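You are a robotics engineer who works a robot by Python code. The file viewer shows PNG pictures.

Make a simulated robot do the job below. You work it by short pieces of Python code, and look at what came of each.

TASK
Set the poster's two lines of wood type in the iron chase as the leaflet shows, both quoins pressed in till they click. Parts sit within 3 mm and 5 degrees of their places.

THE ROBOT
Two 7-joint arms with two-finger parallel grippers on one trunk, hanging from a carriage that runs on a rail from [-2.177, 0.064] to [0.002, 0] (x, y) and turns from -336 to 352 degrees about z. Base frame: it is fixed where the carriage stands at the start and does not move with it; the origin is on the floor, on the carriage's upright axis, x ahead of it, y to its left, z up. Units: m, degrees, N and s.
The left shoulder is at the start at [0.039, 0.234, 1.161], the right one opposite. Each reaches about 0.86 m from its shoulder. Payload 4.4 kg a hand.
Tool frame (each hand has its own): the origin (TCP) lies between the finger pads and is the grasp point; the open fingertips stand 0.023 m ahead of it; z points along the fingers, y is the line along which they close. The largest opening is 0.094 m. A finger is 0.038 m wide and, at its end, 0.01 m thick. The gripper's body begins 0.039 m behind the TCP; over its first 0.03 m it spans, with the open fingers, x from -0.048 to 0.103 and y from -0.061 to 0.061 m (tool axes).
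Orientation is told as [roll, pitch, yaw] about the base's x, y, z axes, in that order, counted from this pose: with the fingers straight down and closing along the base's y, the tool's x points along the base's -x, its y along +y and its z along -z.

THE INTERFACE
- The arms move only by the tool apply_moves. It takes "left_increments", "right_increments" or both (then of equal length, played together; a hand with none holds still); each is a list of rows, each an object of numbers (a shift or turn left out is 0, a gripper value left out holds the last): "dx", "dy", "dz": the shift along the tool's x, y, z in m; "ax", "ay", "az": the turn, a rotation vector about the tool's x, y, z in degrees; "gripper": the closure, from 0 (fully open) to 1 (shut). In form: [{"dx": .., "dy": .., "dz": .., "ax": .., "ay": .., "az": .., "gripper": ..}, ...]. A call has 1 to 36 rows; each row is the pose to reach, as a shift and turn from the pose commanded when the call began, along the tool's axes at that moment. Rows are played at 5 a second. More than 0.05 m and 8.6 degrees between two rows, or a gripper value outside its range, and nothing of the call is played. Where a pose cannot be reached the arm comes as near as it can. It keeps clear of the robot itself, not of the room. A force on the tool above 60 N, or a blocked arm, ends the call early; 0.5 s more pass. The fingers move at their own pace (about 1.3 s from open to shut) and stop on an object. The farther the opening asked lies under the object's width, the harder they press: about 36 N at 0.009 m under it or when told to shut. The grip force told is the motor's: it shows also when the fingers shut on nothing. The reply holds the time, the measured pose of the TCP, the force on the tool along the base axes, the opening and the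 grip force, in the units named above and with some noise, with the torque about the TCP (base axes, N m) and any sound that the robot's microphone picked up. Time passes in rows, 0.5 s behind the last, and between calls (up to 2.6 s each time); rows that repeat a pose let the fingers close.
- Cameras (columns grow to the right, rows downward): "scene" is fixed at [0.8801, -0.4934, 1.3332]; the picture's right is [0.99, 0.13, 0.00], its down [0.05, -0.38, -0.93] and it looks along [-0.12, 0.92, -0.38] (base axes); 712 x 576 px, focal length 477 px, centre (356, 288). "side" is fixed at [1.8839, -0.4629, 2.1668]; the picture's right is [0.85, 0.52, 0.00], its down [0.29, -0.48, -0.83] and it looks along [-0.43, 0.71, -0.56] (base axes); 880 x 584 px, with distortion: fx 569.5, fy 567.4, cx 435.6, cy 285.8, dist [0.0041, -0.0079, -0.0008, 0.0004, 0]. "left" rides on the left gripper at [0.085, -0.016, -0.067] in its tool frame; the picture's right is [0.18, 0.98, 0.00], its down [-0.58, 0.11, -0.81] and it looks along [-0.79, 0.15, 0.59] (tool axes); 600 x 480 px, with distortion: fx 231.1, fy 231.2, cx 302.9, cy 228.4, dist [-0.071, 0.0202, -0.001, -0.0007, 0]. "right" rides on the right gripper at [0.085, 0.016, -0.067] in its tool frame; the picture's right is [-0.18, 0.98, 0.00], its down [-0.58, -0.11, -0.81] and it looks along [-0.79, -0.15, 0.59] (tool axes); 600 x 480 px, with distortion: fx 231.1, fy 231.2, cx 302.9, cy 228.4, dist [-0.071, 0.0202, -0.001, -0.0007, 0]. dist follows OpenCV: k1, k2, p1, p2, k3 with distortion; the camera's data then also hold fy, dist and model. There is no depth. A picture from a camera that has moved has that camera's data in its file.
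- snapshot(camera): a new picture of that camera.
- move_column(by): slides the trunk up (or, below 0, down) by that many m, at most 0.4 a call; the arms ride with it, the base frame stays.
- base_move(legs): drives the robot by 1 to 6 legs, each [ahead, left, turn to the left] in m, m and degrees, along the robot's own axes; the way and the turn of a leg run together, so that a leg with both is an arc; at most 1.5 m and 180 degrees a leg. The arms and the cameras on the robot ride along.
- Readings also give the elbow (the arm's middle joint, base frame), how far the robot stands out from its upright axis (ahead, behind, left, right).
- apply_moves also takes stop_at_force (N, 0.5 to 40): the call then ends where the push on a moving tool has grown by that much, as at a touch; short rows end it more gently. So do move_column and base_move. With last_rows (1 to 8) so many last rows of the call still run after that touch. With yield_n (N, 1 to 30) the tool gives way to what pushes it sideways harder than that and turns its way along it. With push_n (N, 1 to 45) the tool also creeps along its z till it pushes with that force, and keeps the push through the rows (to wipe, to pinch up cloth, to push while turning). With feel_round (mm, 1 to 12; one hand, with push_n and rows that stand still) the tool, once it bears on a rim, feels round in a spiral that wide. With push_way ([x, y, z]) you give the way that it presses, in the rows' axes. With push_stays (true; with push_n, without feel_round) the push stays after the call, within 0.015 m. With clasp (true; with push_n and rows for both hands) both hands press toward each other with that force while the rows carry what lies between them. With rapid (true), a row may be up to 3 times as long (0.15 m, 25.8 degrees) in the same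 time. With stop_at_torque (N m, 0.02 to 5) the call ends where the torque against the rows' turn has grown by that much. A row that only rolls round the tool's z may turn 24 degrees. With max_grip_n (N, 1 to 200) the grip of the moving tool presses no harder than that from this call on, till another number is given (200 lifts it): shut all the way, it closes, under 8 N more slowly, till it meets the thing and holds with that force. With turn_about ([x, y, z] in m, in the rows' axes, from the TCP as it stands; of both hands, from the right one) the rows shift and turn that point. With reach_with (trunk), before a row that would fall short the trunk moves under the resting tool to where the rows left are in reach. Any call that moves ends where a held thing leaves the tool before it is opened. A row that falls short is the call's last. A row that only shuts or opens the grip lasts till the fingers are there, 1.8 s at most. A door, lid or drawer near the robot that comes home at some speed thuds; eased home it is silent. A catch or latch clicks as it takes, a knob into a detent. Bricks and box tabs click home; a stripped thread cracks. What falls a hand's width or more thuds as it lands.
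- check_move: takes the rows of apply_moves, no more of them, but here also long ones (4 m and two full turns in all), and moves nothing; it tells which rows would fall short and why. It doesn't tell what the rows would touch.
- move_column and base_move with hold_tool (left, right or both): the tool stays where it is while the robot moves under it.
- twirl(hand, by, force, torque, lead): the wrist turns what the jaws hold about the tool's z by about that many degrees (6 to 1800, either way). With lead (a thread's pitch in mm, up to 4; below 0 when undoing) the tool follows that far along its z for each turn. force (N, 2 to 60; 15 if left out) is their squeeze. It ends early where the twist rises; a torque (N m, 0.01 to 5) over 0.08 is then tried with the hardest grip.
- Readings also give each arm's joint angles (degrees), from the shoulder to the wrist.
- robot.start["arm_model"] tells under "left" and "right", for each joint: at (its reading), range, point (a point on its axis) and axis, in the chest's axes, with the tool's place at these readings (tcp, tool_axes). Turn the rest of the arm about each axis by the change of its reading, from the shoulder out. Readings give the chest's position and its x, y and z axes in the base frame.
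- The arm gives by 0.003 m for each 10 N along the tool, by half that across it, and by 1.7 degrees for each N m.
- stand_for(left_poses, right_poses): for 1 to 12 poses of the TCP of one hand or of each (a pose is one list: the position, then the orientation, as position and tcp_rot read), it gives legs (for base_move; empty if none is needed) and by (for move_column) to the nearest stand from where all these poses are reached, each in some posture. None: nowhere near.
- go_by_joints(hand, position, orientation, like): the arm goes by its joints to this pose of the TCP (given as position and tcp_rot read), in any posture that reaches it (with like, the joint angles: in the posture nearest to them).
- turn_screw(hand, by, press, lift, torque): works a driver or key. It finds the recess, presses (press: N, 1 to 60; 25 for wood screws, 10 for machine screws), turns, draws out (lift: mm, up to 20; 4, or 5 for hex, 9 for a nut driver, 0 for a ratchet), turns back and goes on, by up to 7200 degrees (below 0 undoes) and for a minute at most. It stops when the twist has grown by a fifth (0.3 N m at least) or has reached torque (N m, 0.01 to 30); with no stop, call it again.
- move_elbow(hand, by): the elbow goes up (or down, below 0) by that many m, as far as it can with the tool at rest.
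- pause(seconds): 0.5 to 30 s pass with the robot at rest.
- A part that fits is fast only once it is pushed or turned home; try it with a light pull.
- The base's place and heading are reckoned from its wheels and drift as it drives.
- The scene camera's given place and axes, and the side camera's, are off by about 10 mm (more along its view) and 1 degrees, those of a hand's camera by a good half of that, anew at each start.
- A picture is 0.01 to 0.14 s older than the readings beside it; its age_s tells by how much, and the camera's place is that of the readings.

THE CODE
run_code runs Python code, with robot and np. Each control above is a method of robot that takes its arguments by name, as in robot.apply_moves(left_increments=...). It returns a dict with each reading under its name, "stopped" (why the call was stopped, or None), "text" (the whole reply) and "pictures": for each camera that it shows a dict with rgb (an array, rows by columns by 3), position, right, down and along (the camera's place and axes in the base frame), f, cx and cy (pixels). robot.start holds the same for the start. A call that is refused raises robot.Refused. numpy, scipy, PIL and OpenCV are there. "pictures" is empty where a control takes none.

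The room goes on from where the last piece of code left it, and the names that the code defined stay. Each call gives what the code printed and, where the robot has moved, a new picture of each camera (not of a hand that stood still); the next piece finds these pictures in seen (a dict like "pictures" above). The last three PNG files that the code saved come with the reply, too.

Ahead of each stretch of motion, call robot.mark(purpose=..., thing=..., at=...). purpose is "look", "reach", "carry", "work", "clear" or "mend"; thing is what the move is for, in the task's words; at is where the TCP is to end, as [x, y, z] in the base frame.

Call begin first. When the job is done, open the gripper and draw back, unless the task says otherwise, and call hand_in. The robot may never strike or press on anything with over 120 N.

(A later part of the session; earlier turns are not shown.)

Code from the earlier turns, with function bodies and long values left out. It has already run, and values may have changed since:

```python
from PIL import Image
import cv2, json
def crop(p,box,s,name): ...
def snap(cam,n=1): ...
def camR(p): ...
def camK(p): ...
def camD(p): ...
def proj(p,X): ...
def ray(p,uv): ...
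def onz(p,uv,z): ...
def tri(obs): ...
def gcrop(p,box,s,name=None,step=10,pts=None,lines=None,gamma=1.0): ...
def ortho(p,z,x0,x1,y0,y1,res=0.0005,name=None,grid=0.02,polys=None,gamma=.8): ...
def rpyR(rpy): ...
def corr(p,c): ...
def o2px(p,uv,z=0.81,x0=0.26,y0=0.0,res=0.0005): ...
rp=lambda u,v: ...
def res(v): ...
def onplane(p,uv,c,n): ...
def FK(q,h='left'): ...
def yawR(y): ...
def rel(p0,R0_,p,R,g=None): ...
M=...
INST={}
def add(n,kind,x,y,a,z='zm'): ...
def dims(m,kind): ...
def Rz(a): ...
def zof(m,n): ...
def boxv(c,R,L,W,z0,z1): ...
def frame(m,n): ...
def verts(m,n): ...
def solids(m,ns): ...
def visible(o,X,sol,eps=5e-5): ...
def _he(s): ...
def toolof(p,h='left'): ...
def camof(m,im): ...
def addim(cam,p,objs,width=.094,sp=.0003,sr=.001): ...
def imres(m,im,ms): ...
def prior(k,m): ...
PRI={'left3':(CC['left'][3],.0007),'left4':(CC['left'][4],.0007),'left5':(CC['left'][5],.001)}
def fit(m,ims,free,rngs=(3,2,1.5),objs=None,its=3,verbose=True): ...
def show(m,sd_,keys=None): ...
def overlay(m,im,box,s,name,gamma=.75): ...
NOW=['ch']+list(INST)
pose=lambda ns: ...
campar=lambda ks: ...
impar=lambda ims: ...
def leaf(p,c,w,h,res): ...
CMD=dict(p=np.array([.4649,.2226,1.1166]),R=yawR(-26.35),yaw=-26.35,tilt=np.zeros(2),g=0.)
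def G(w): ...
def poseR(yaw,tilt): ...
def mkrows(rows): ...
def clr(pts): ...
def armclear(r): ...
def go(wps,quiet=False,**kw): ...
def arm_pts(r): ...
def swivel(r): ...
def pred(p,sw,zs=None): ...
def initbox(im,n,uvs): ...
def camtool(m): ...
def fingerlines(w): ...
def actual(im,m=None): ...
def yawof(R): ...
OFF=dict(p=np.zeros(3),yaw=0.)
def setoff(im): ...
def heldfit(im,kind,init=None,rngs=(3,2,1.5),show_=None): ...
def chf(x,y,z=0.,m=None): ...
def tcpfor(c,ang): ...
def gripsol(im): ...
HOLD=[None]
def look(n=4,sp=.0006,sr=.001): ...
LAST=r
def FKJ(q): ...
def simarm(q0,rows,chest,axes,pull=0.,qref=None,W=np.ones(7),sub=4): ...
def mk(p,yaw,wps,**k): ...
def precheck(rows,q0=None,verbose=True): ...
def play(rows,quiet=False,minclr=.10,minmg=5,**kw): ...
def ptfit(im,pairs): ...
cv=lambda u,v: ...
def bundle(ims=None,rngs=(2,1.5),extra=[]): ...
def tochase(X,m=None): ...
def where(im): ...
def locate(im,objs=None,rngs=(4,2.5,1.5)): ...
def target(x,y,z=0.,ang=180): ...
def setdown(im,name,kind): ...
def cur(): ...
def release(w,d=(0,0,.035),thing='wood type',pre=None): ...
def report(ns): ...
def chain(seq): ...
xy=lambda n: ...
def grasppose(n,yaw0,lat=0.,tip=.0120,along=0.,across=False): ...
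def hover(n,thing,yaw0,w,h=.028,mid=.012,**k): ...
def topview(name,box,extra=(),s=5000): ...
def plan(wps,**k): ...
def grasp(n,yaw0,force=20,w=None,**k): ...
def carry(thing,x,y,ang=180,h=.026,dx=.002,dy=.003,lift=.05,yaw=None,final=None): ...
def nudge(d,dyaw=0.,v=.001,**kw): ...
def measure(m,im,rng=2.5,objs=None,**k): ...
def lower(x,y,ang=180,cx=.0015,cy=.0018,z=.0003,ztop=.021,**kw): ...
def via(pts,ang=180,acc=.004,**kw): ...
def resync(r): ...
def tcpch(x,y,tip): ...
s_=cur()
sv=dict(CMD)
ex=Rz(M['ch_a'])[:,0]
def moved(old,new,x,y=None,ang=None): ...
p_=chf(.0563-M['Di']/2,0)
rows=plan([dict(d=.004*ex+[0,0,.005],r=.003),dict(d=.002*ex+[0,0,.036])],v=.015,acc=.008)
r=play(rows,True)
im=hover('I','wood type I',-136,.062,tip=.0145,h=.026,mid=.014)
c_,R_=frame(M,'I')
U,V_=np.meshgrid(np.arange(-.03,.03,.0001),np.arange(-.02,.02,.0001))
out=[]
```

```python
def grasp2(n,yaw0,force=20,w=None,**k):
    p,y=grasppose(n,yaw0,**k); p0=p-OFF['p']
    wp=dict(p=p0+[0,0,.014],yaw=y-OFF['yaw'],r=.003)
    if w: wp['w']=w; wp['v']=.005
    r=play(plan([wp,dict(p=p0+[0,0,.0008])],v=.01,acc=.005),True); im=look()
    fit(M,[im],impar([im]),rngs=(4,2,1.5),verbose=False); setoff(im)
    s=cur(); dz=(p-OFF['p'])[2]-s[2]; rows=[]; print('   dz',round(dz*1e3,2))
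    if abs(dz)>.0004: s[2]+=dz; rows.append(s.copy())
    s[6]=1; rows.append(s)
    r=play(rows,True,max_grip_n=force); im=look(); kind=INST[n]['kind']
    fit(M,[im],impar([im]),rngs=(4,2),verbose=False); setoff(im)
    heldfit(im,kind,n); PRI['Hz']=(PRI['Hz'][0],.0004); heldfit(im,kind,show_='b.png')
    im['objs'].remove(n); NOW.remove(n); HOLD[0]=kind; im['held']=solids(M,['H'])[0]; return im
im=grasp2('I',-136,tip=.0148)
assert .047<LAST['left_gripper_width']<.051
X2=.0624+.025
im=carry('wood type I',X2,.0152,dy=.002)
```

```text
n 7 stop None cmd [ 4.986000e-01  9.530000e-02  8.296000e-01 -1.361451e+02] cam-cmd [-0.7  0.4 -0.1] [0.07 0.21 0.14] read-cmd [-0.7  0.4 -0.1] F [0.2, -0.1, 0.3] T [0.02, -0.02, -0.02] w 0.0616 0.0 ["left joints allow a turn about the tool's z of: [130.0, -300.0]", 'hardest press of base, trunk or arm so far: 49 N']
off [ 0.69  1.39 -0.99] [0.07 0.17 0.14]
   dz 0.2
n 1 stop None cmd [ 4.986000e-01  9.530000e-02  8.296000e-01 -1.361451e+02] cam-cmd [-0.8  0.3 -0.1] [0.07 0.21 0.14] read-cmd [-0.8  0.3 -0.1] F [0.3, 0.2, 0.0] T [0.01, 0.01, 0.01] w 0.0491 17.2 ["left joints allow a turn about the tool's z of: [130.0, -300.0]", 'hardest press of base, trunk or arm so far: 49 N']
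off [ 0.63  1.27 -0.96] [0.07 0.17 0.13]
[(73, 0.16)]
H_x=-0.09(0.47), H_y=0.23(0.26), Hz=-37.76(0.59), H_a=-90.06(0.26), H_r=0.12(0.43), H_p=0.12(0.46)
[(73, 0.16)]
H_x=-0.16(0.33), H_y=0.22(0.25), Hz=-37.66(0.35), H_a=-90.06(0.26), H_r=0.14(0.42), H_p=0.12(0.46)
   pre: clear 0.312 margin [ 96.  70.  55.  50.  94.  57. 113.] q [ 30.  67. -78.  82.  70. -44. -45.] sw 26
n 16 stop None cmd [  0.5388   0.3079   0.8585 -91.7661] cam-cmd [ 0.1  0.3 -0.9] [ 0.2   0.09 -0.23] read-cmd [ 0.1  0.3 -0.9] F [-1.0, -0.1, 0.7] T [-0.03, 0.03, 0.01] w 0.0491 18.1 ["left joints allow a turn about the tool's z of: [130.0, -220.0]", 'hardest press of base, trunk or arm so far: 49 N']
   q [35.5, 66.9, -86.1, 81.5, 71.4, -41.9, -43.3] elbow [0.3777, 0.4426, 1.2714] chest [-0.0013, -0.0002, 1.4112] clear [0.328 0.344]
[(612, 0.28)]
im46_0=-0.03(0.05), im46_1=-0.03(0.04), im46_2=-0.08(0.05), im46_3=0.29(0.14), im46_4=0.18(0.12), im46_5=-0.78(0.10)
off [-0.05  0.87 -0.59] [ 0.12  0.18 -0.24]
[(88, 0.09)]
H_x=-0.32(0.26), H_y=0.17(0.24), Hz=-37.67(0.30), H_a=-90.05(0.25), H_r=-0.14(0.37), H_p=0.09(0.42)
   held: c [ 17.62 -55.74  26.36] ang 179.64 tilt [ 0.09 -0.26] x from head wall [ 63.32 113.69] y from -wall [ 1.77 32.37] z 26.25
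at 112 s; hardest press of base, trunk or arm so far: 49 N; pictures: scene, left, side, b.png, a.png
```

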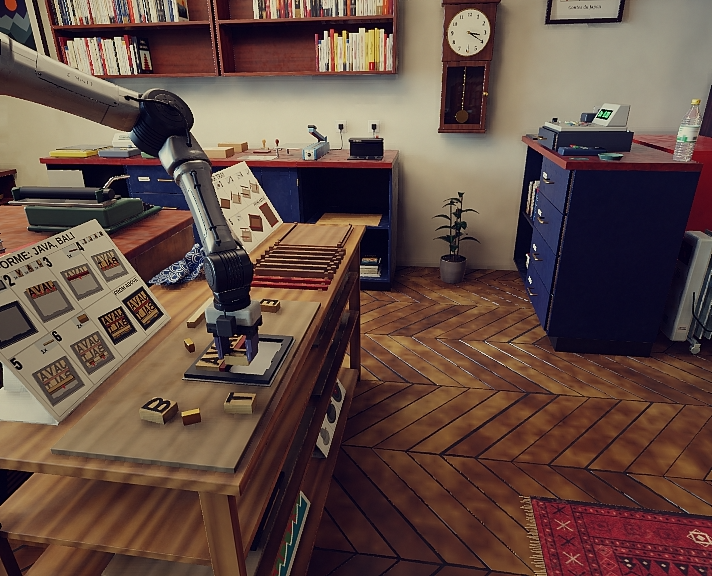

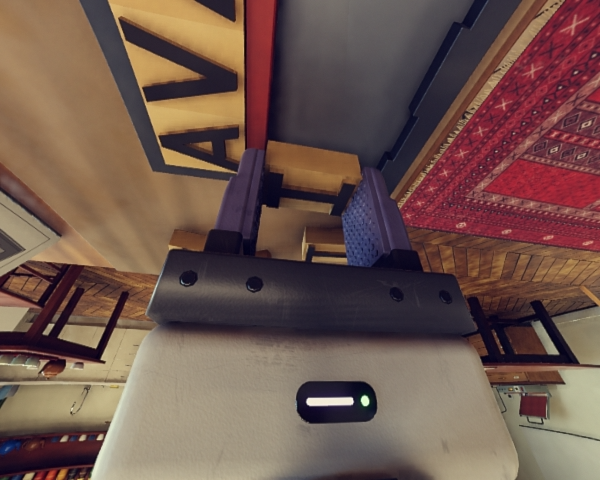

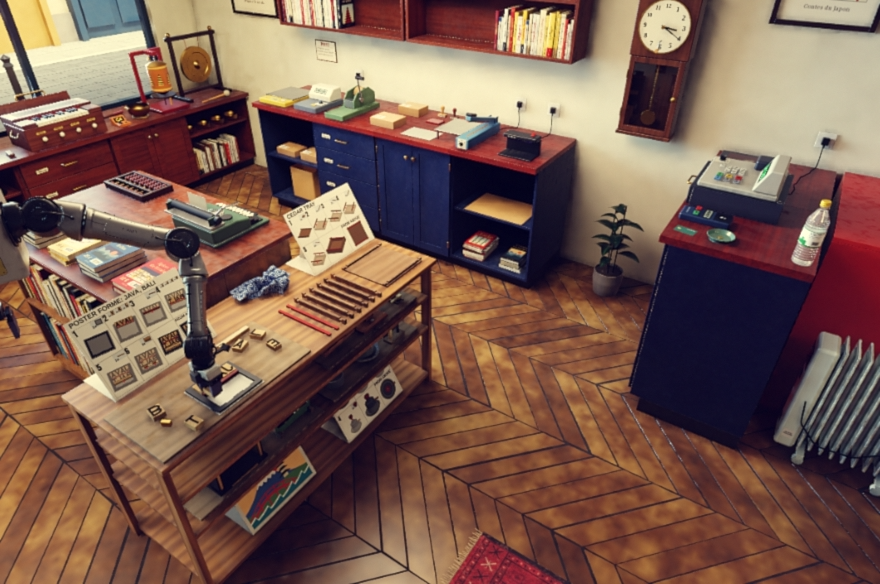

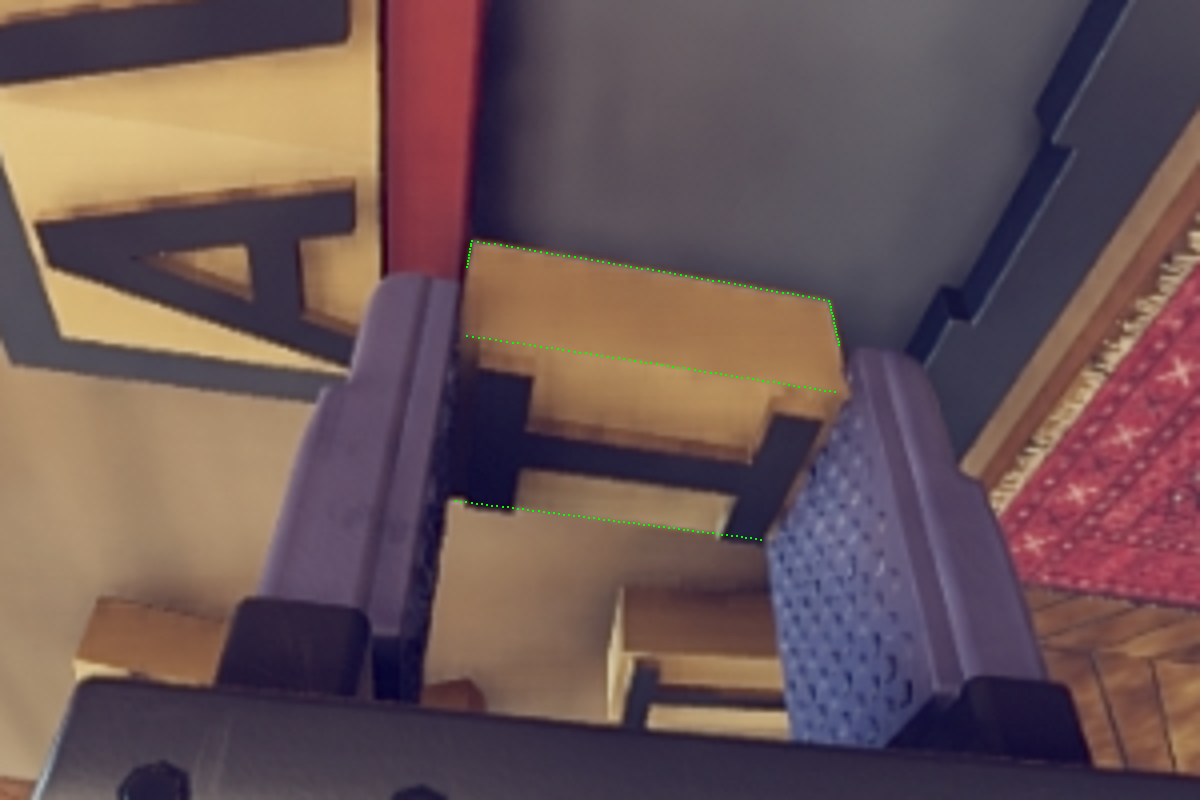

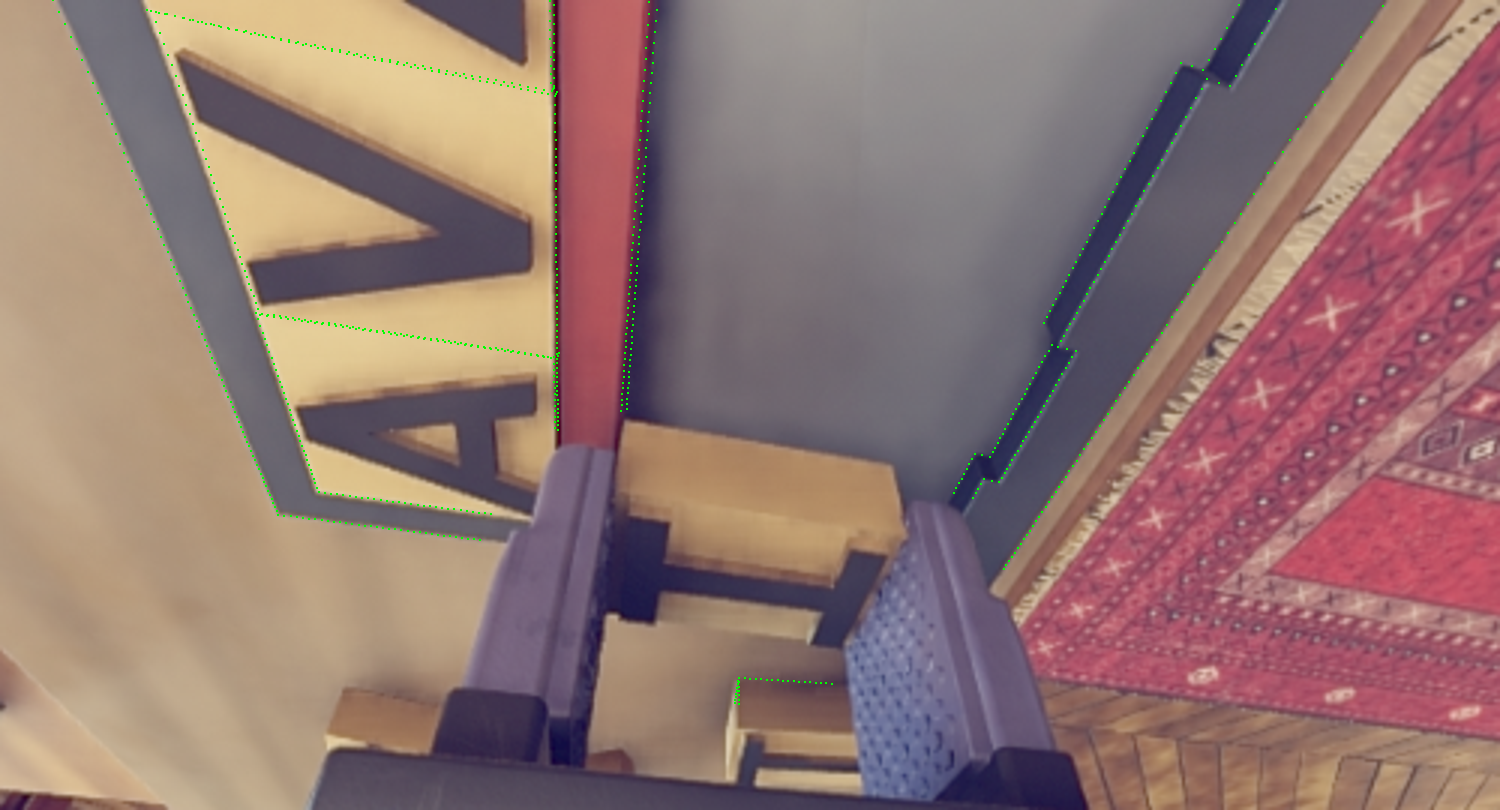

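```python
zrel=lambda: M['hr']+.0008+M['Hz']+.023
im=via([(X2+.0018,.0168,.020,.006),(X2+.0016,.0166,.007,.005),(X2+.0003,.0149,zrel()+.0006,.0015),(X2+.0003,.0148,zrel(),.001)])
```

```text
n 10 stop None cmd [  0.5378   0.3058   0.8352 -91.4067] cam-cmd [0.4 1.1 0.5] [ 0.3   0.19 -0.09] read-cmd [0.4 1.1 0.5] F [-0.4, -0.4, 0.0] T [0.0, -0.01, 0.05] w 0.0491 17.3 ["left joints allow a turn about the tool's z of: [130.0, -220.0]", 'hardest press of base, trunk or arm so far: 49 N']
[(645, 0.24)]
im47_0=-0.05(0.05), im47_1=-0.02(0.05), im47_2=-0.10(0.04), im47_3=-0.53(0.11), im47_4=0.43(0.10), im47_5=-0.29(0.09)
off [-0.19  1.01  0.36] [ 0.21  0.16 -0.01]
[(90, 0.14)]
H_x=-0.23(0.27), H_y=0.17(0.30), Hz=-37.82(0.32), H_a=-90.04(0.26), H_r=-0.17(0.34), H_p=0.12(0.43)
   held: c [ 16.56 -57.82   3.89] ang 180.24 tilt [ 0.05 -0.38] x from head wall [ 62.3 112.6] y from -wall [-0.26 30.24] z 3.78
at 114 s; hardest press of base, trunk or arm so far: 49 N; pictures: scene, left, side, a.png
```

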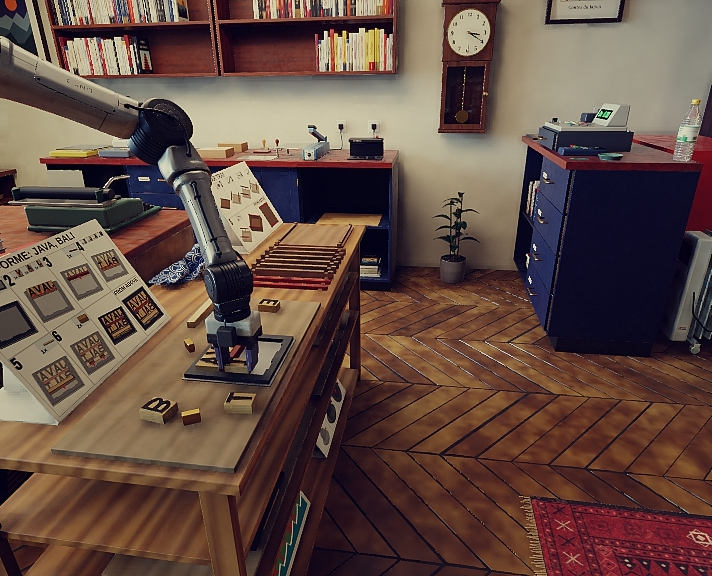

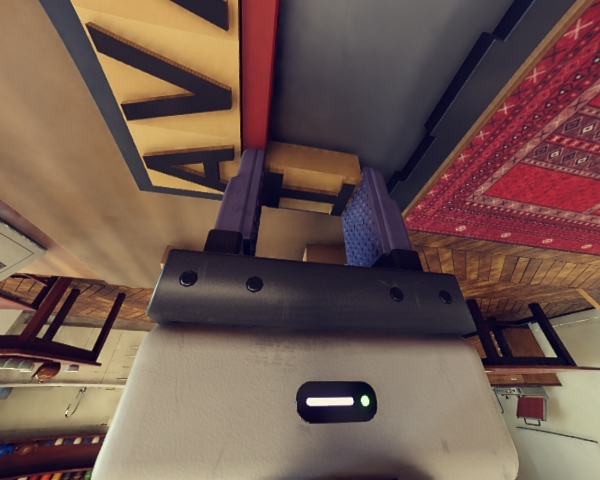

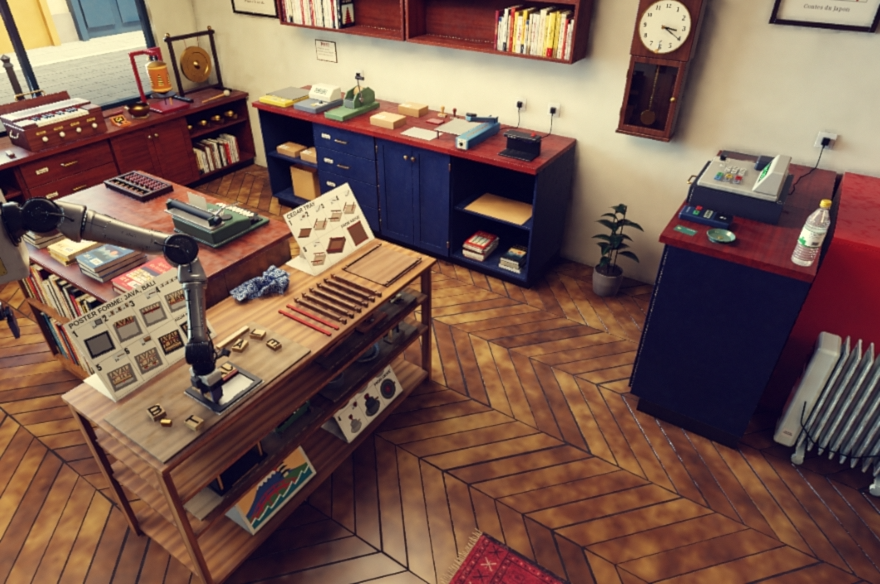

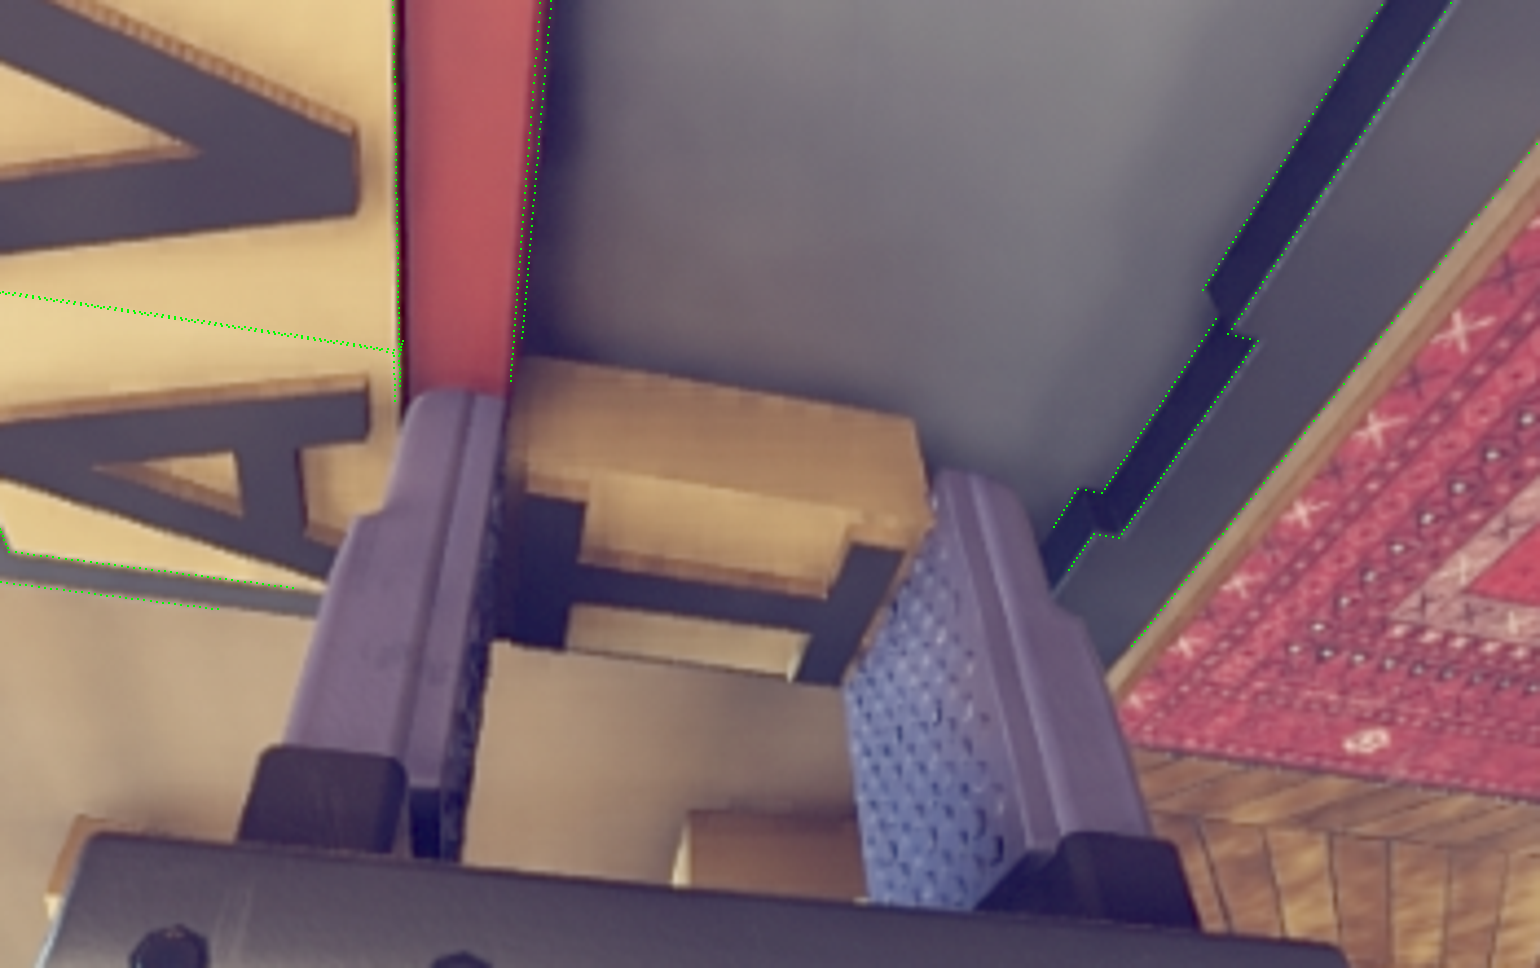

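```python
def letgo(im,name,kind,thing,w=.053,d=(0,0,0),dyaw=0.):
    setdown(im,name,kind); s_=cur(); dd=Rz(M['ch_a'])@np.array(d); s_[:3]+=dd; s_[3]+=dyaw; M[name+'_x']+=dd[0];M[name+'_y']+=dd[1]
    r=release(w,thing=thing,pre=[s_] if np.any(d) or dyaw else None); im=look(); locate(im,[n for n in NOW if n!=name])
    s=fit(M,[im],pose([name])+impar([im]),rngs=(3,2,1.5)); report([name]); setoff(im)
    overlay(M,im,(60,0,600,270),2.9,'a.png',gamma=.6); return im
im=letgo(im,'i','I','wood type I',d=(0,-.0002,-.001),dyaw=-.2)
```

```text
n 7 stop None cmd [  0.5378   0.3056   0.8692 -91.6067] cam-cmd [-0.5  0.9 -0.2] [0.31 0.19 0.11] read-cmd [-0.5  0.9 -0.2] F [0.6, -0.4, 0.0] T [0.01, 0.0, 0.0] w 0.0534 0.1 ["left joints allow a turn about the tool's z of: [130.0, -220.0]", 'hardest press of base, trunk or arm so far: 49 N']
[(576, 0.24)]
im48_0=-0.06(0.05), im48_1=-0.07(0.05), im48_2=-0.08(0.04), im48_3=-0.48(0.15), im48_4=1.12(0.14), im48_5=0.38(0.13)
off [-0.59  1.29  0.67] [0.24 0.18 0.13]
[(701, 0.23)]
   i c [87.74 15.12] ang 180.26 x [ 62.58 112.9 ] y [-0.14 30.38]
off [-0.64  1.29  0.67] [0.24 0.17 0.13]
at 116 s; hardest press of base, trunk or arm so far: 49 N; pictures: scene, left, side, a.png
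```

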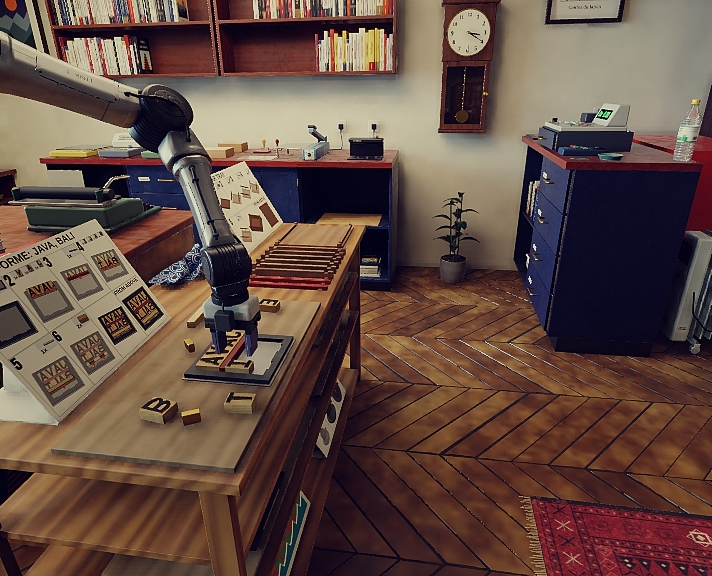

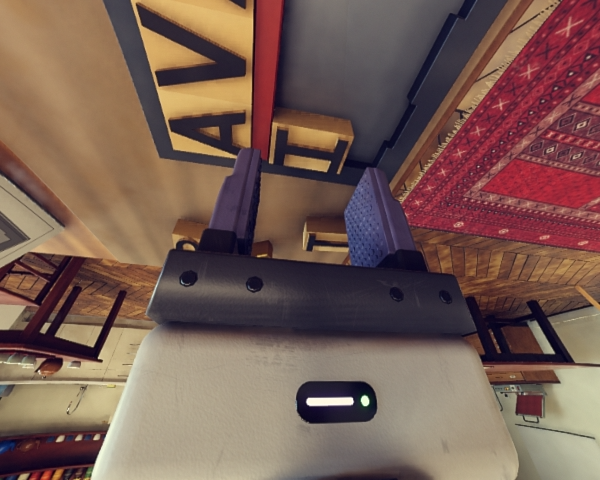

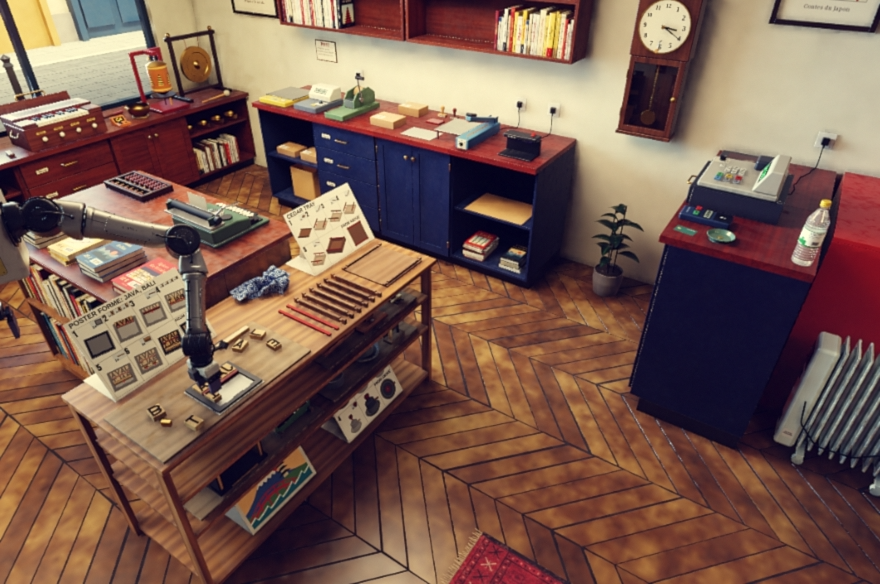

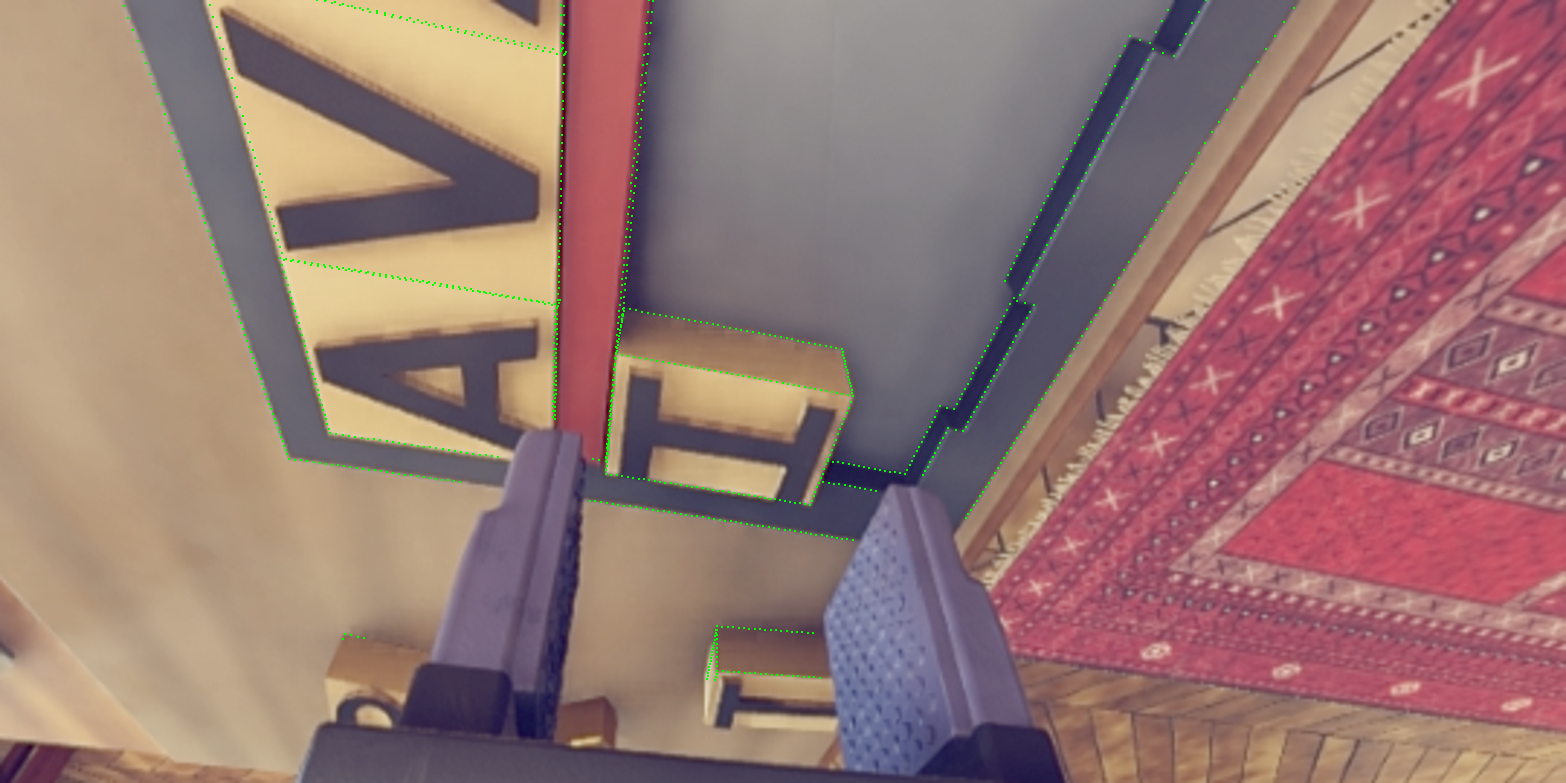

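```python
im=hover('L','wood type L',-73,.062,lat=-.005,tip=.0148,h=.026,mid=.016)
```

```text
pre: clear 0.255 margin [60. 65. 62. 56. 20. 72. 65.] q [  -6.   78.  -69.   58.  143.  -24. -106.] sw 72
n 16 stop None cmd [  0.4169   0.6165   0.8541 -73.1313] cam-cmd [-1.1  0.8  1. ] [0.   0.   0.23] read-cmd [-1.1  0.8  1. ] F [-0.2, 0.0, 0.6] T [0.0, 0.01, -0.02] w 0.0622 0.0 ["left joints allow a turn about the tool's z of: [70.0, -290.0]", 'hardest press of base, trunk or arm so far: 49 N']
   q [-1.7, 78.3, -75.5, 58.2, 146.7, -23.3, -108.6] elbow [0.2993, 0.5151, 1.3034] chest [-0.0014, -0.0002, 1.4112] clear [0.318 0.255]
[(320, 0.2)]
L_x=414.90(0.16), L_y=622.58(0.14), L_a=16.98(0.29), im49_0=-0.01(0.05), im49_1=0.02(0.05), im49_2=-0.03(0.05), im49_3=0.45(0.19), im49_4=0.79(0.20), im49_5=0.14(0.22)
off [-0.09  0.74  0.69] [0.09 0.19 0.13]
at 119 s; hardest press of base, trunk or arm so far: 49 N; pictures: scene, left, side, a.png
```

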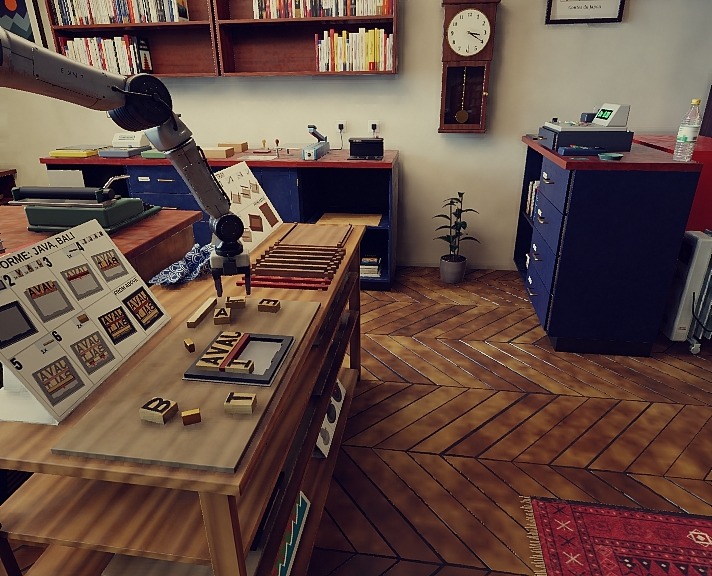

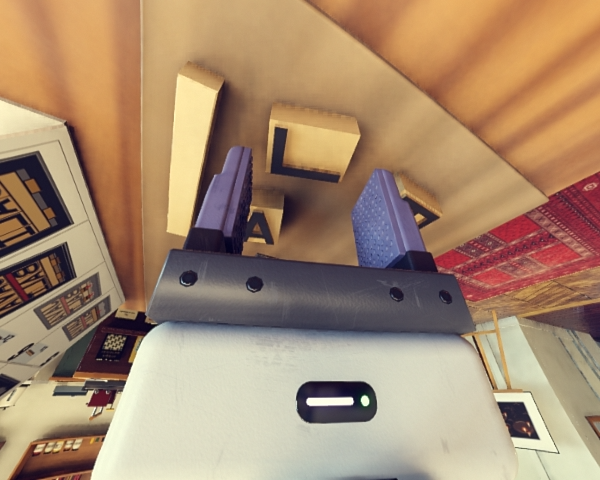

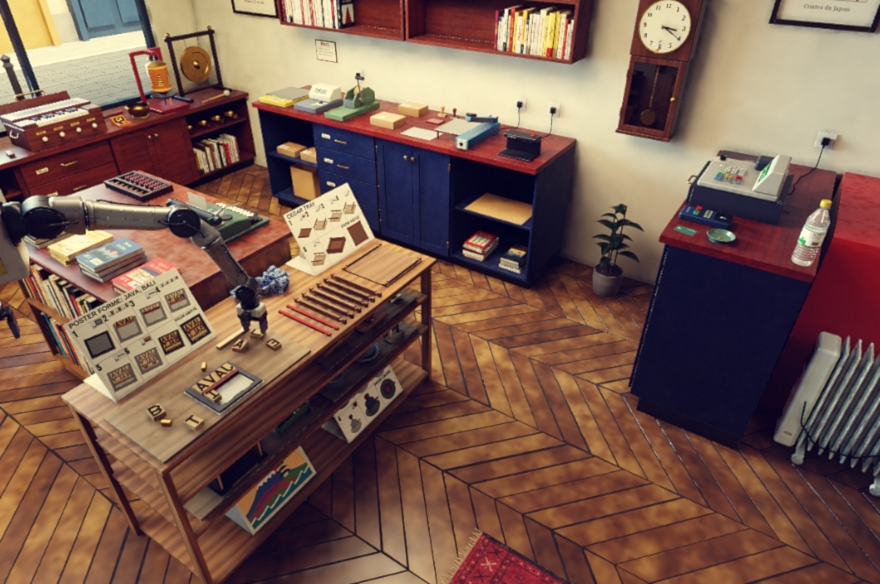

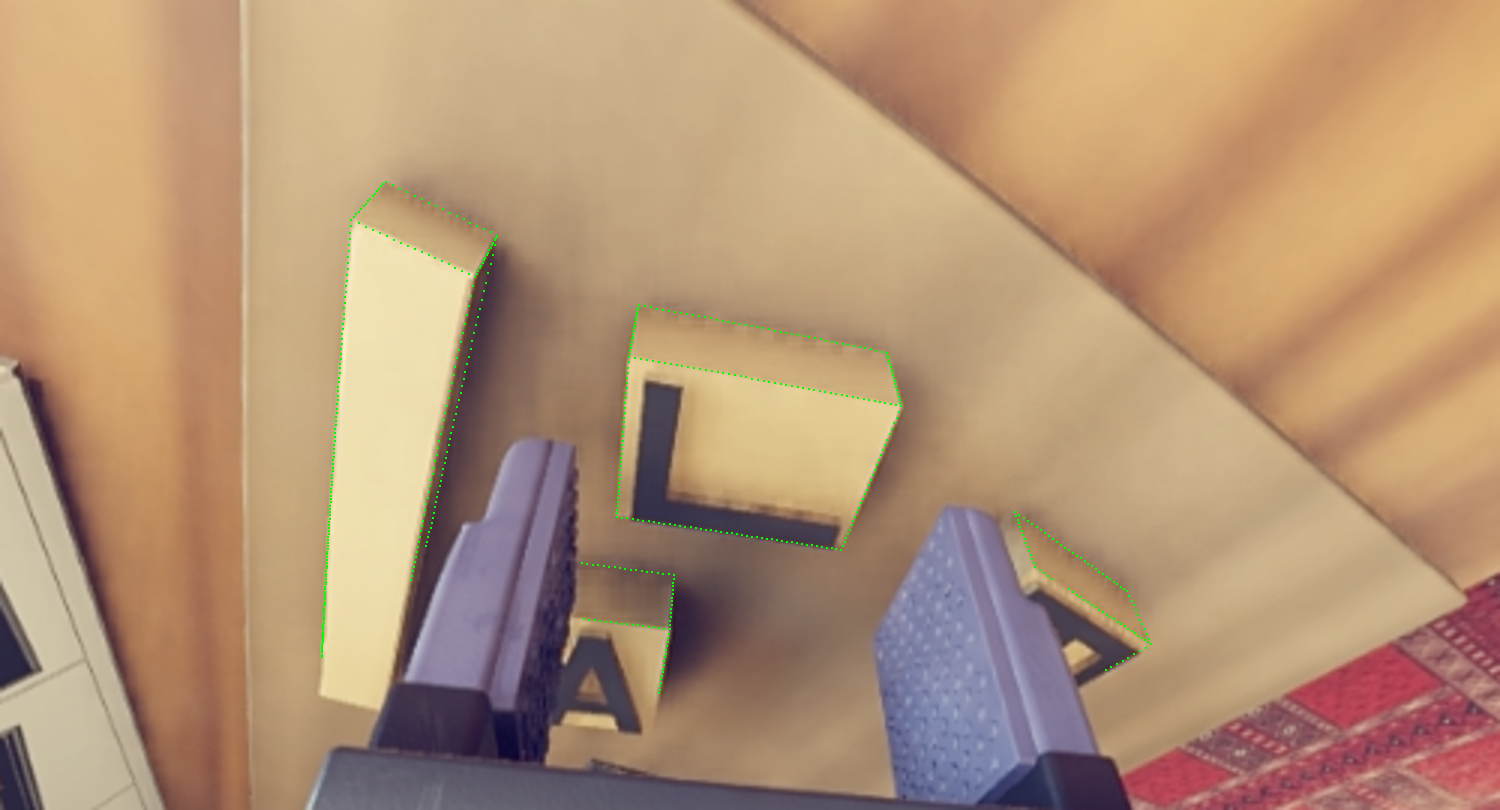

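```python
im=grasp2('L',-73,lat=-.005,tip=.0150)
assert .047<LAST['left_gripper_width']<.051
im=carry('wood type L',X2,.0302+.018,dy=.003,yaw=88)
```

```text
n 7 stop None cmd [  0.4164   0.6171   0.8291 -73.1556] cam-cmd [-1.5  0.5  2.1] [0.   0.   0.16] read-cmd [-1.5  0.5  2.1] F [0.1, -0.4, 0.2] T [-0.02, 0.0, -0.02] w 0.0622 0.1 ["left joints allow a turn about the tool's z of: [70.0, -290.0]", 'hardest press of base, trunk or arm so far: 49 N']
off [-0.04  1.26  1.5 ] [0.13 0.06 0.2 ]
   dz -1.61
n 2 stop None cmd [  0.4164   0.6171   0.8275 -73.1556] cam-cmd [-0.7  0.2  1. ] [0.1  0.03 0.26] read-cmd [-0.7  0.2  1. ] F [0.3, -0.4, 1.0] T [-0.01, -0.01, 0.0] w 0.0493 17.5 ["left joints allow a turn about the tool's z of: [70.0, -290.0]", 'hardest press of base, trunk or arm so far: 49 N']
off [-0.15  1.69  1.35] [ 0.01 -0.02  0.26]
[(88, 0.09)]
H_x=-4.17(0.32), H_y=0.24(0.19), Hz=-37.47(0.52), H_a=89.99(0.25), H_r=-0.17(0.39), H_p=0.00(0.42)
[(88, 0.12)]
H_x=-4.04(0.25), H_y=0.27(0.18), Hz=-37.71(0.34), H_a=90.00(0.24), H_r=-0.10(0.36), H_p=-0.01(0.42)
   pre: clear 0.245 margin [58. 64. 72. 50. 22. 68. 44.] q [ 17.  67. -61.  78.  71. -46. 126.] sw 23
n 28 stop None cmd [ 0.5411  0.3457  0.8562 88.0458] cam-cmd [-0.3  1.   0.6] [ 0.09 -0.2  -0.15] read-cmd [-0.3  1.   0.6] F [-0.2, 0.1, -0.7] T [0.01, -0.04, -0.03] w 0.0493 17.5 ["left joints allow a turn about the tool's z of: [300.0, -40.0]", 'hardest press of base, trunk or arm so far: 49 N']
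   q [26.4, 68.5, -75.3, 78.3, 73.9, -41.7, 128.2] elbow [0.3586, 0.4592, 1.2658] chest [-0.0013, -0.0001, 1.411] clear [0.32  0.328]
[(850, 0.35)]
im52_0=0.00(0.05), im52_1=0.03(0.04), im52_2=0.06(0.04), im52_3=1.03(0.14), im52_4=-0.69(0.13), im52_5=-0.27(0.08)
off [0.44 1.81 0.02] [ 0.05 -0.16 -0.08]
[(92, 0.1)]
H_x=-4.15(0.23), H_y=0.26(0.18), Hz=-37.78(0.34), H_a=89.96(0.24), H_r=0.18(0.32), H_p=-0.01(0.39)
   held: c [ 19.1  -21.49  24.61] ang 179.63 tilt [-0.15  0.13] x from head wall [ 64.77 115.19] y from -wall [32.97 69.68] z 24.5
at 128 s; hardest press of base, trunk or arm so far: 49 N; pictures: scene, left, side, b.png, a.png
```

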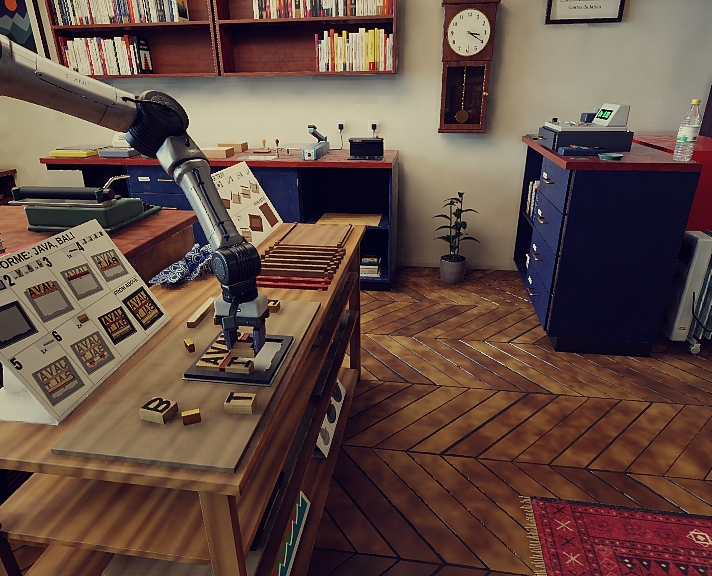

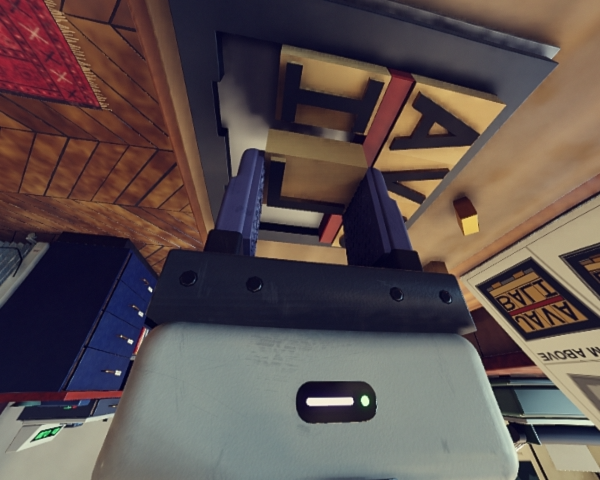

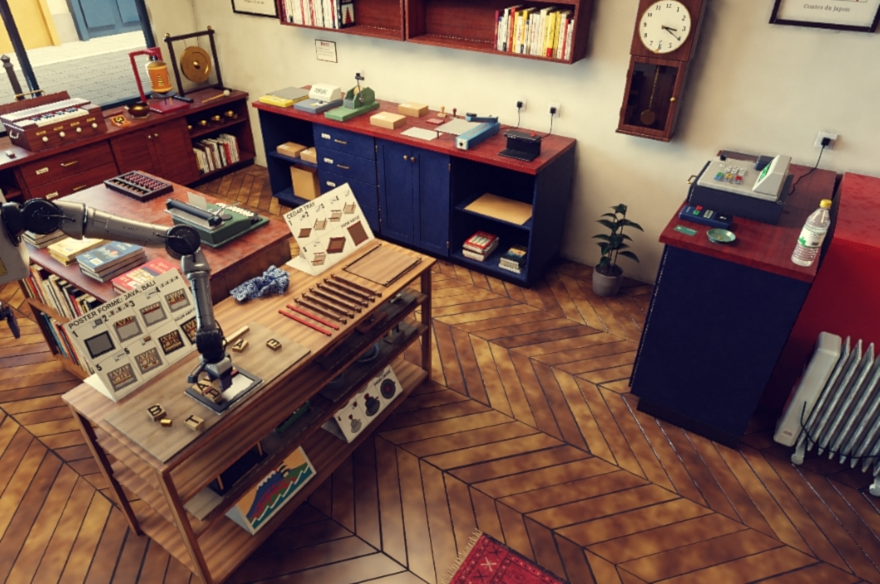

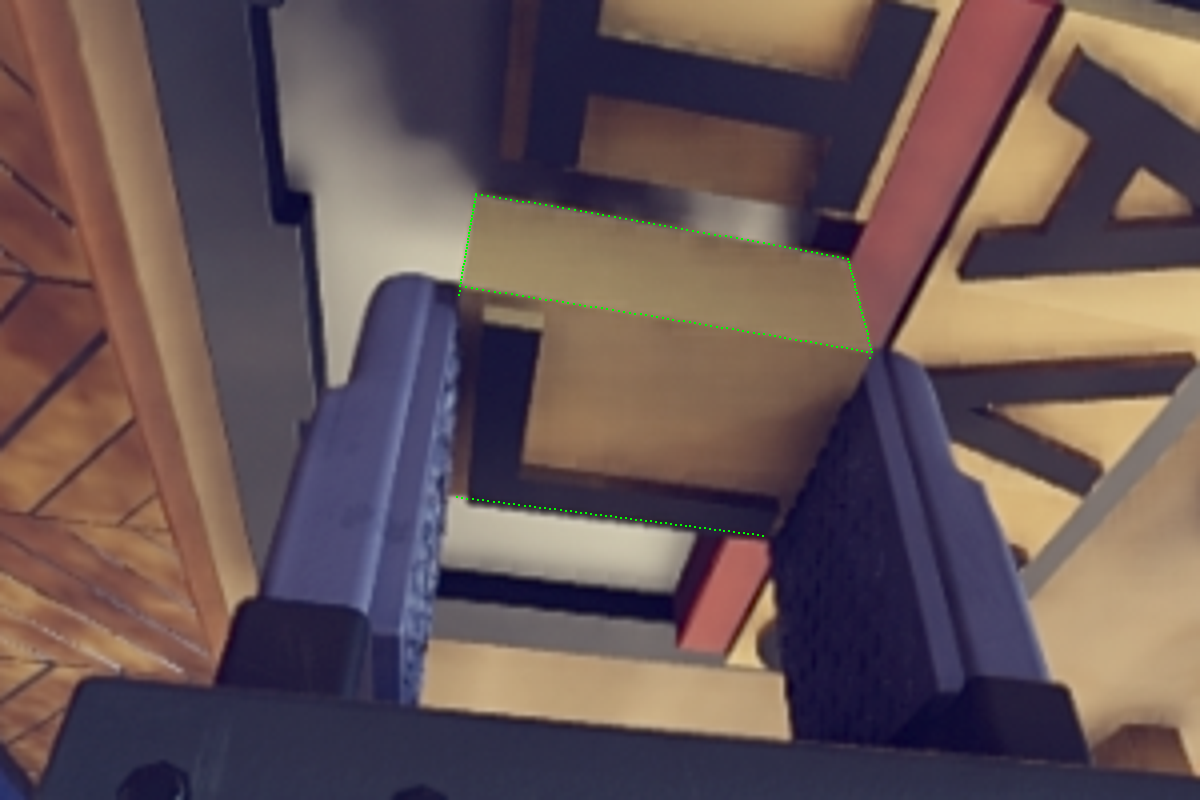

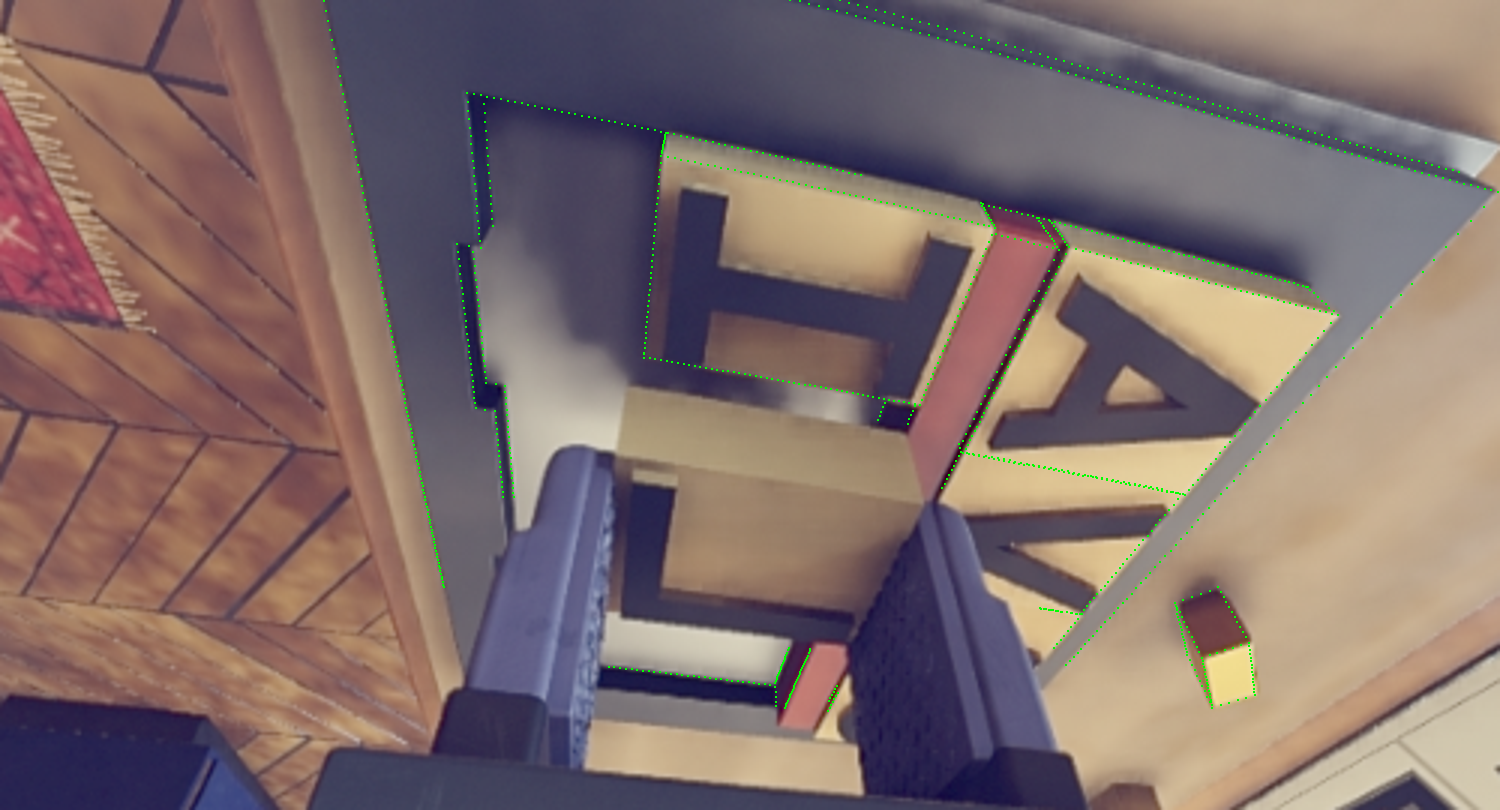

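```python
yl=.0302+.0181
im=via([(X2+.0018,yl+.0018,.019,.006),(X2+.0015,yl+.0015,.007,.005),(X2+.0002,yl-.0003,zrel()+.0004,.0015),(X2+.0002,yl-.0004,zrel()-.0002,.001)])
```

```text
n 9 stop None cmd [ 0.5387  0.3424  0.8344 88.4196] cam-cmd [2.8 1.5 0.1] [ 0.11  0.3  -0.12] read-cmd [2.8 1.5 0.1] F [0.7, 2.6, 0.9] T [0.04, 0.02, -0.02] w 0.0493 17.2 ["left joints allow a turn about the tool's z of: [300.0, -40.0]", 'hardest press of base, trunk or arm so far: 49 N']
[(560, 0.3)]
im53_0=0.00(0.05), im53_1=0.05(0.04), im53_2=0.06(0.04), im53_3=0.30(0.14), im53_4=0.23(0.13), im53_5=-0.79(0.08)
off [1.77 0.45 0.99] [ 0.03  0.36 -0.06]
[(53, 0.24)]
H_x=-4.63(0.28), H_y=0.08(0.32), Hz=-37.75(0.37), H_a=90.03(0.27), H_r=0.61(0.40), H_p=0.12(0.49)
   held: c [ 18.02 -26.69   3.79] ang 180.09 tilt [0.24 0.58] x from head wall [ 63.79 114.02] y from -wall [27.89 64.35] z 3.5
at 130 s; hardest press of base, trunk or arm so far: 49 N; pictures: scene, left, side, a.png
```

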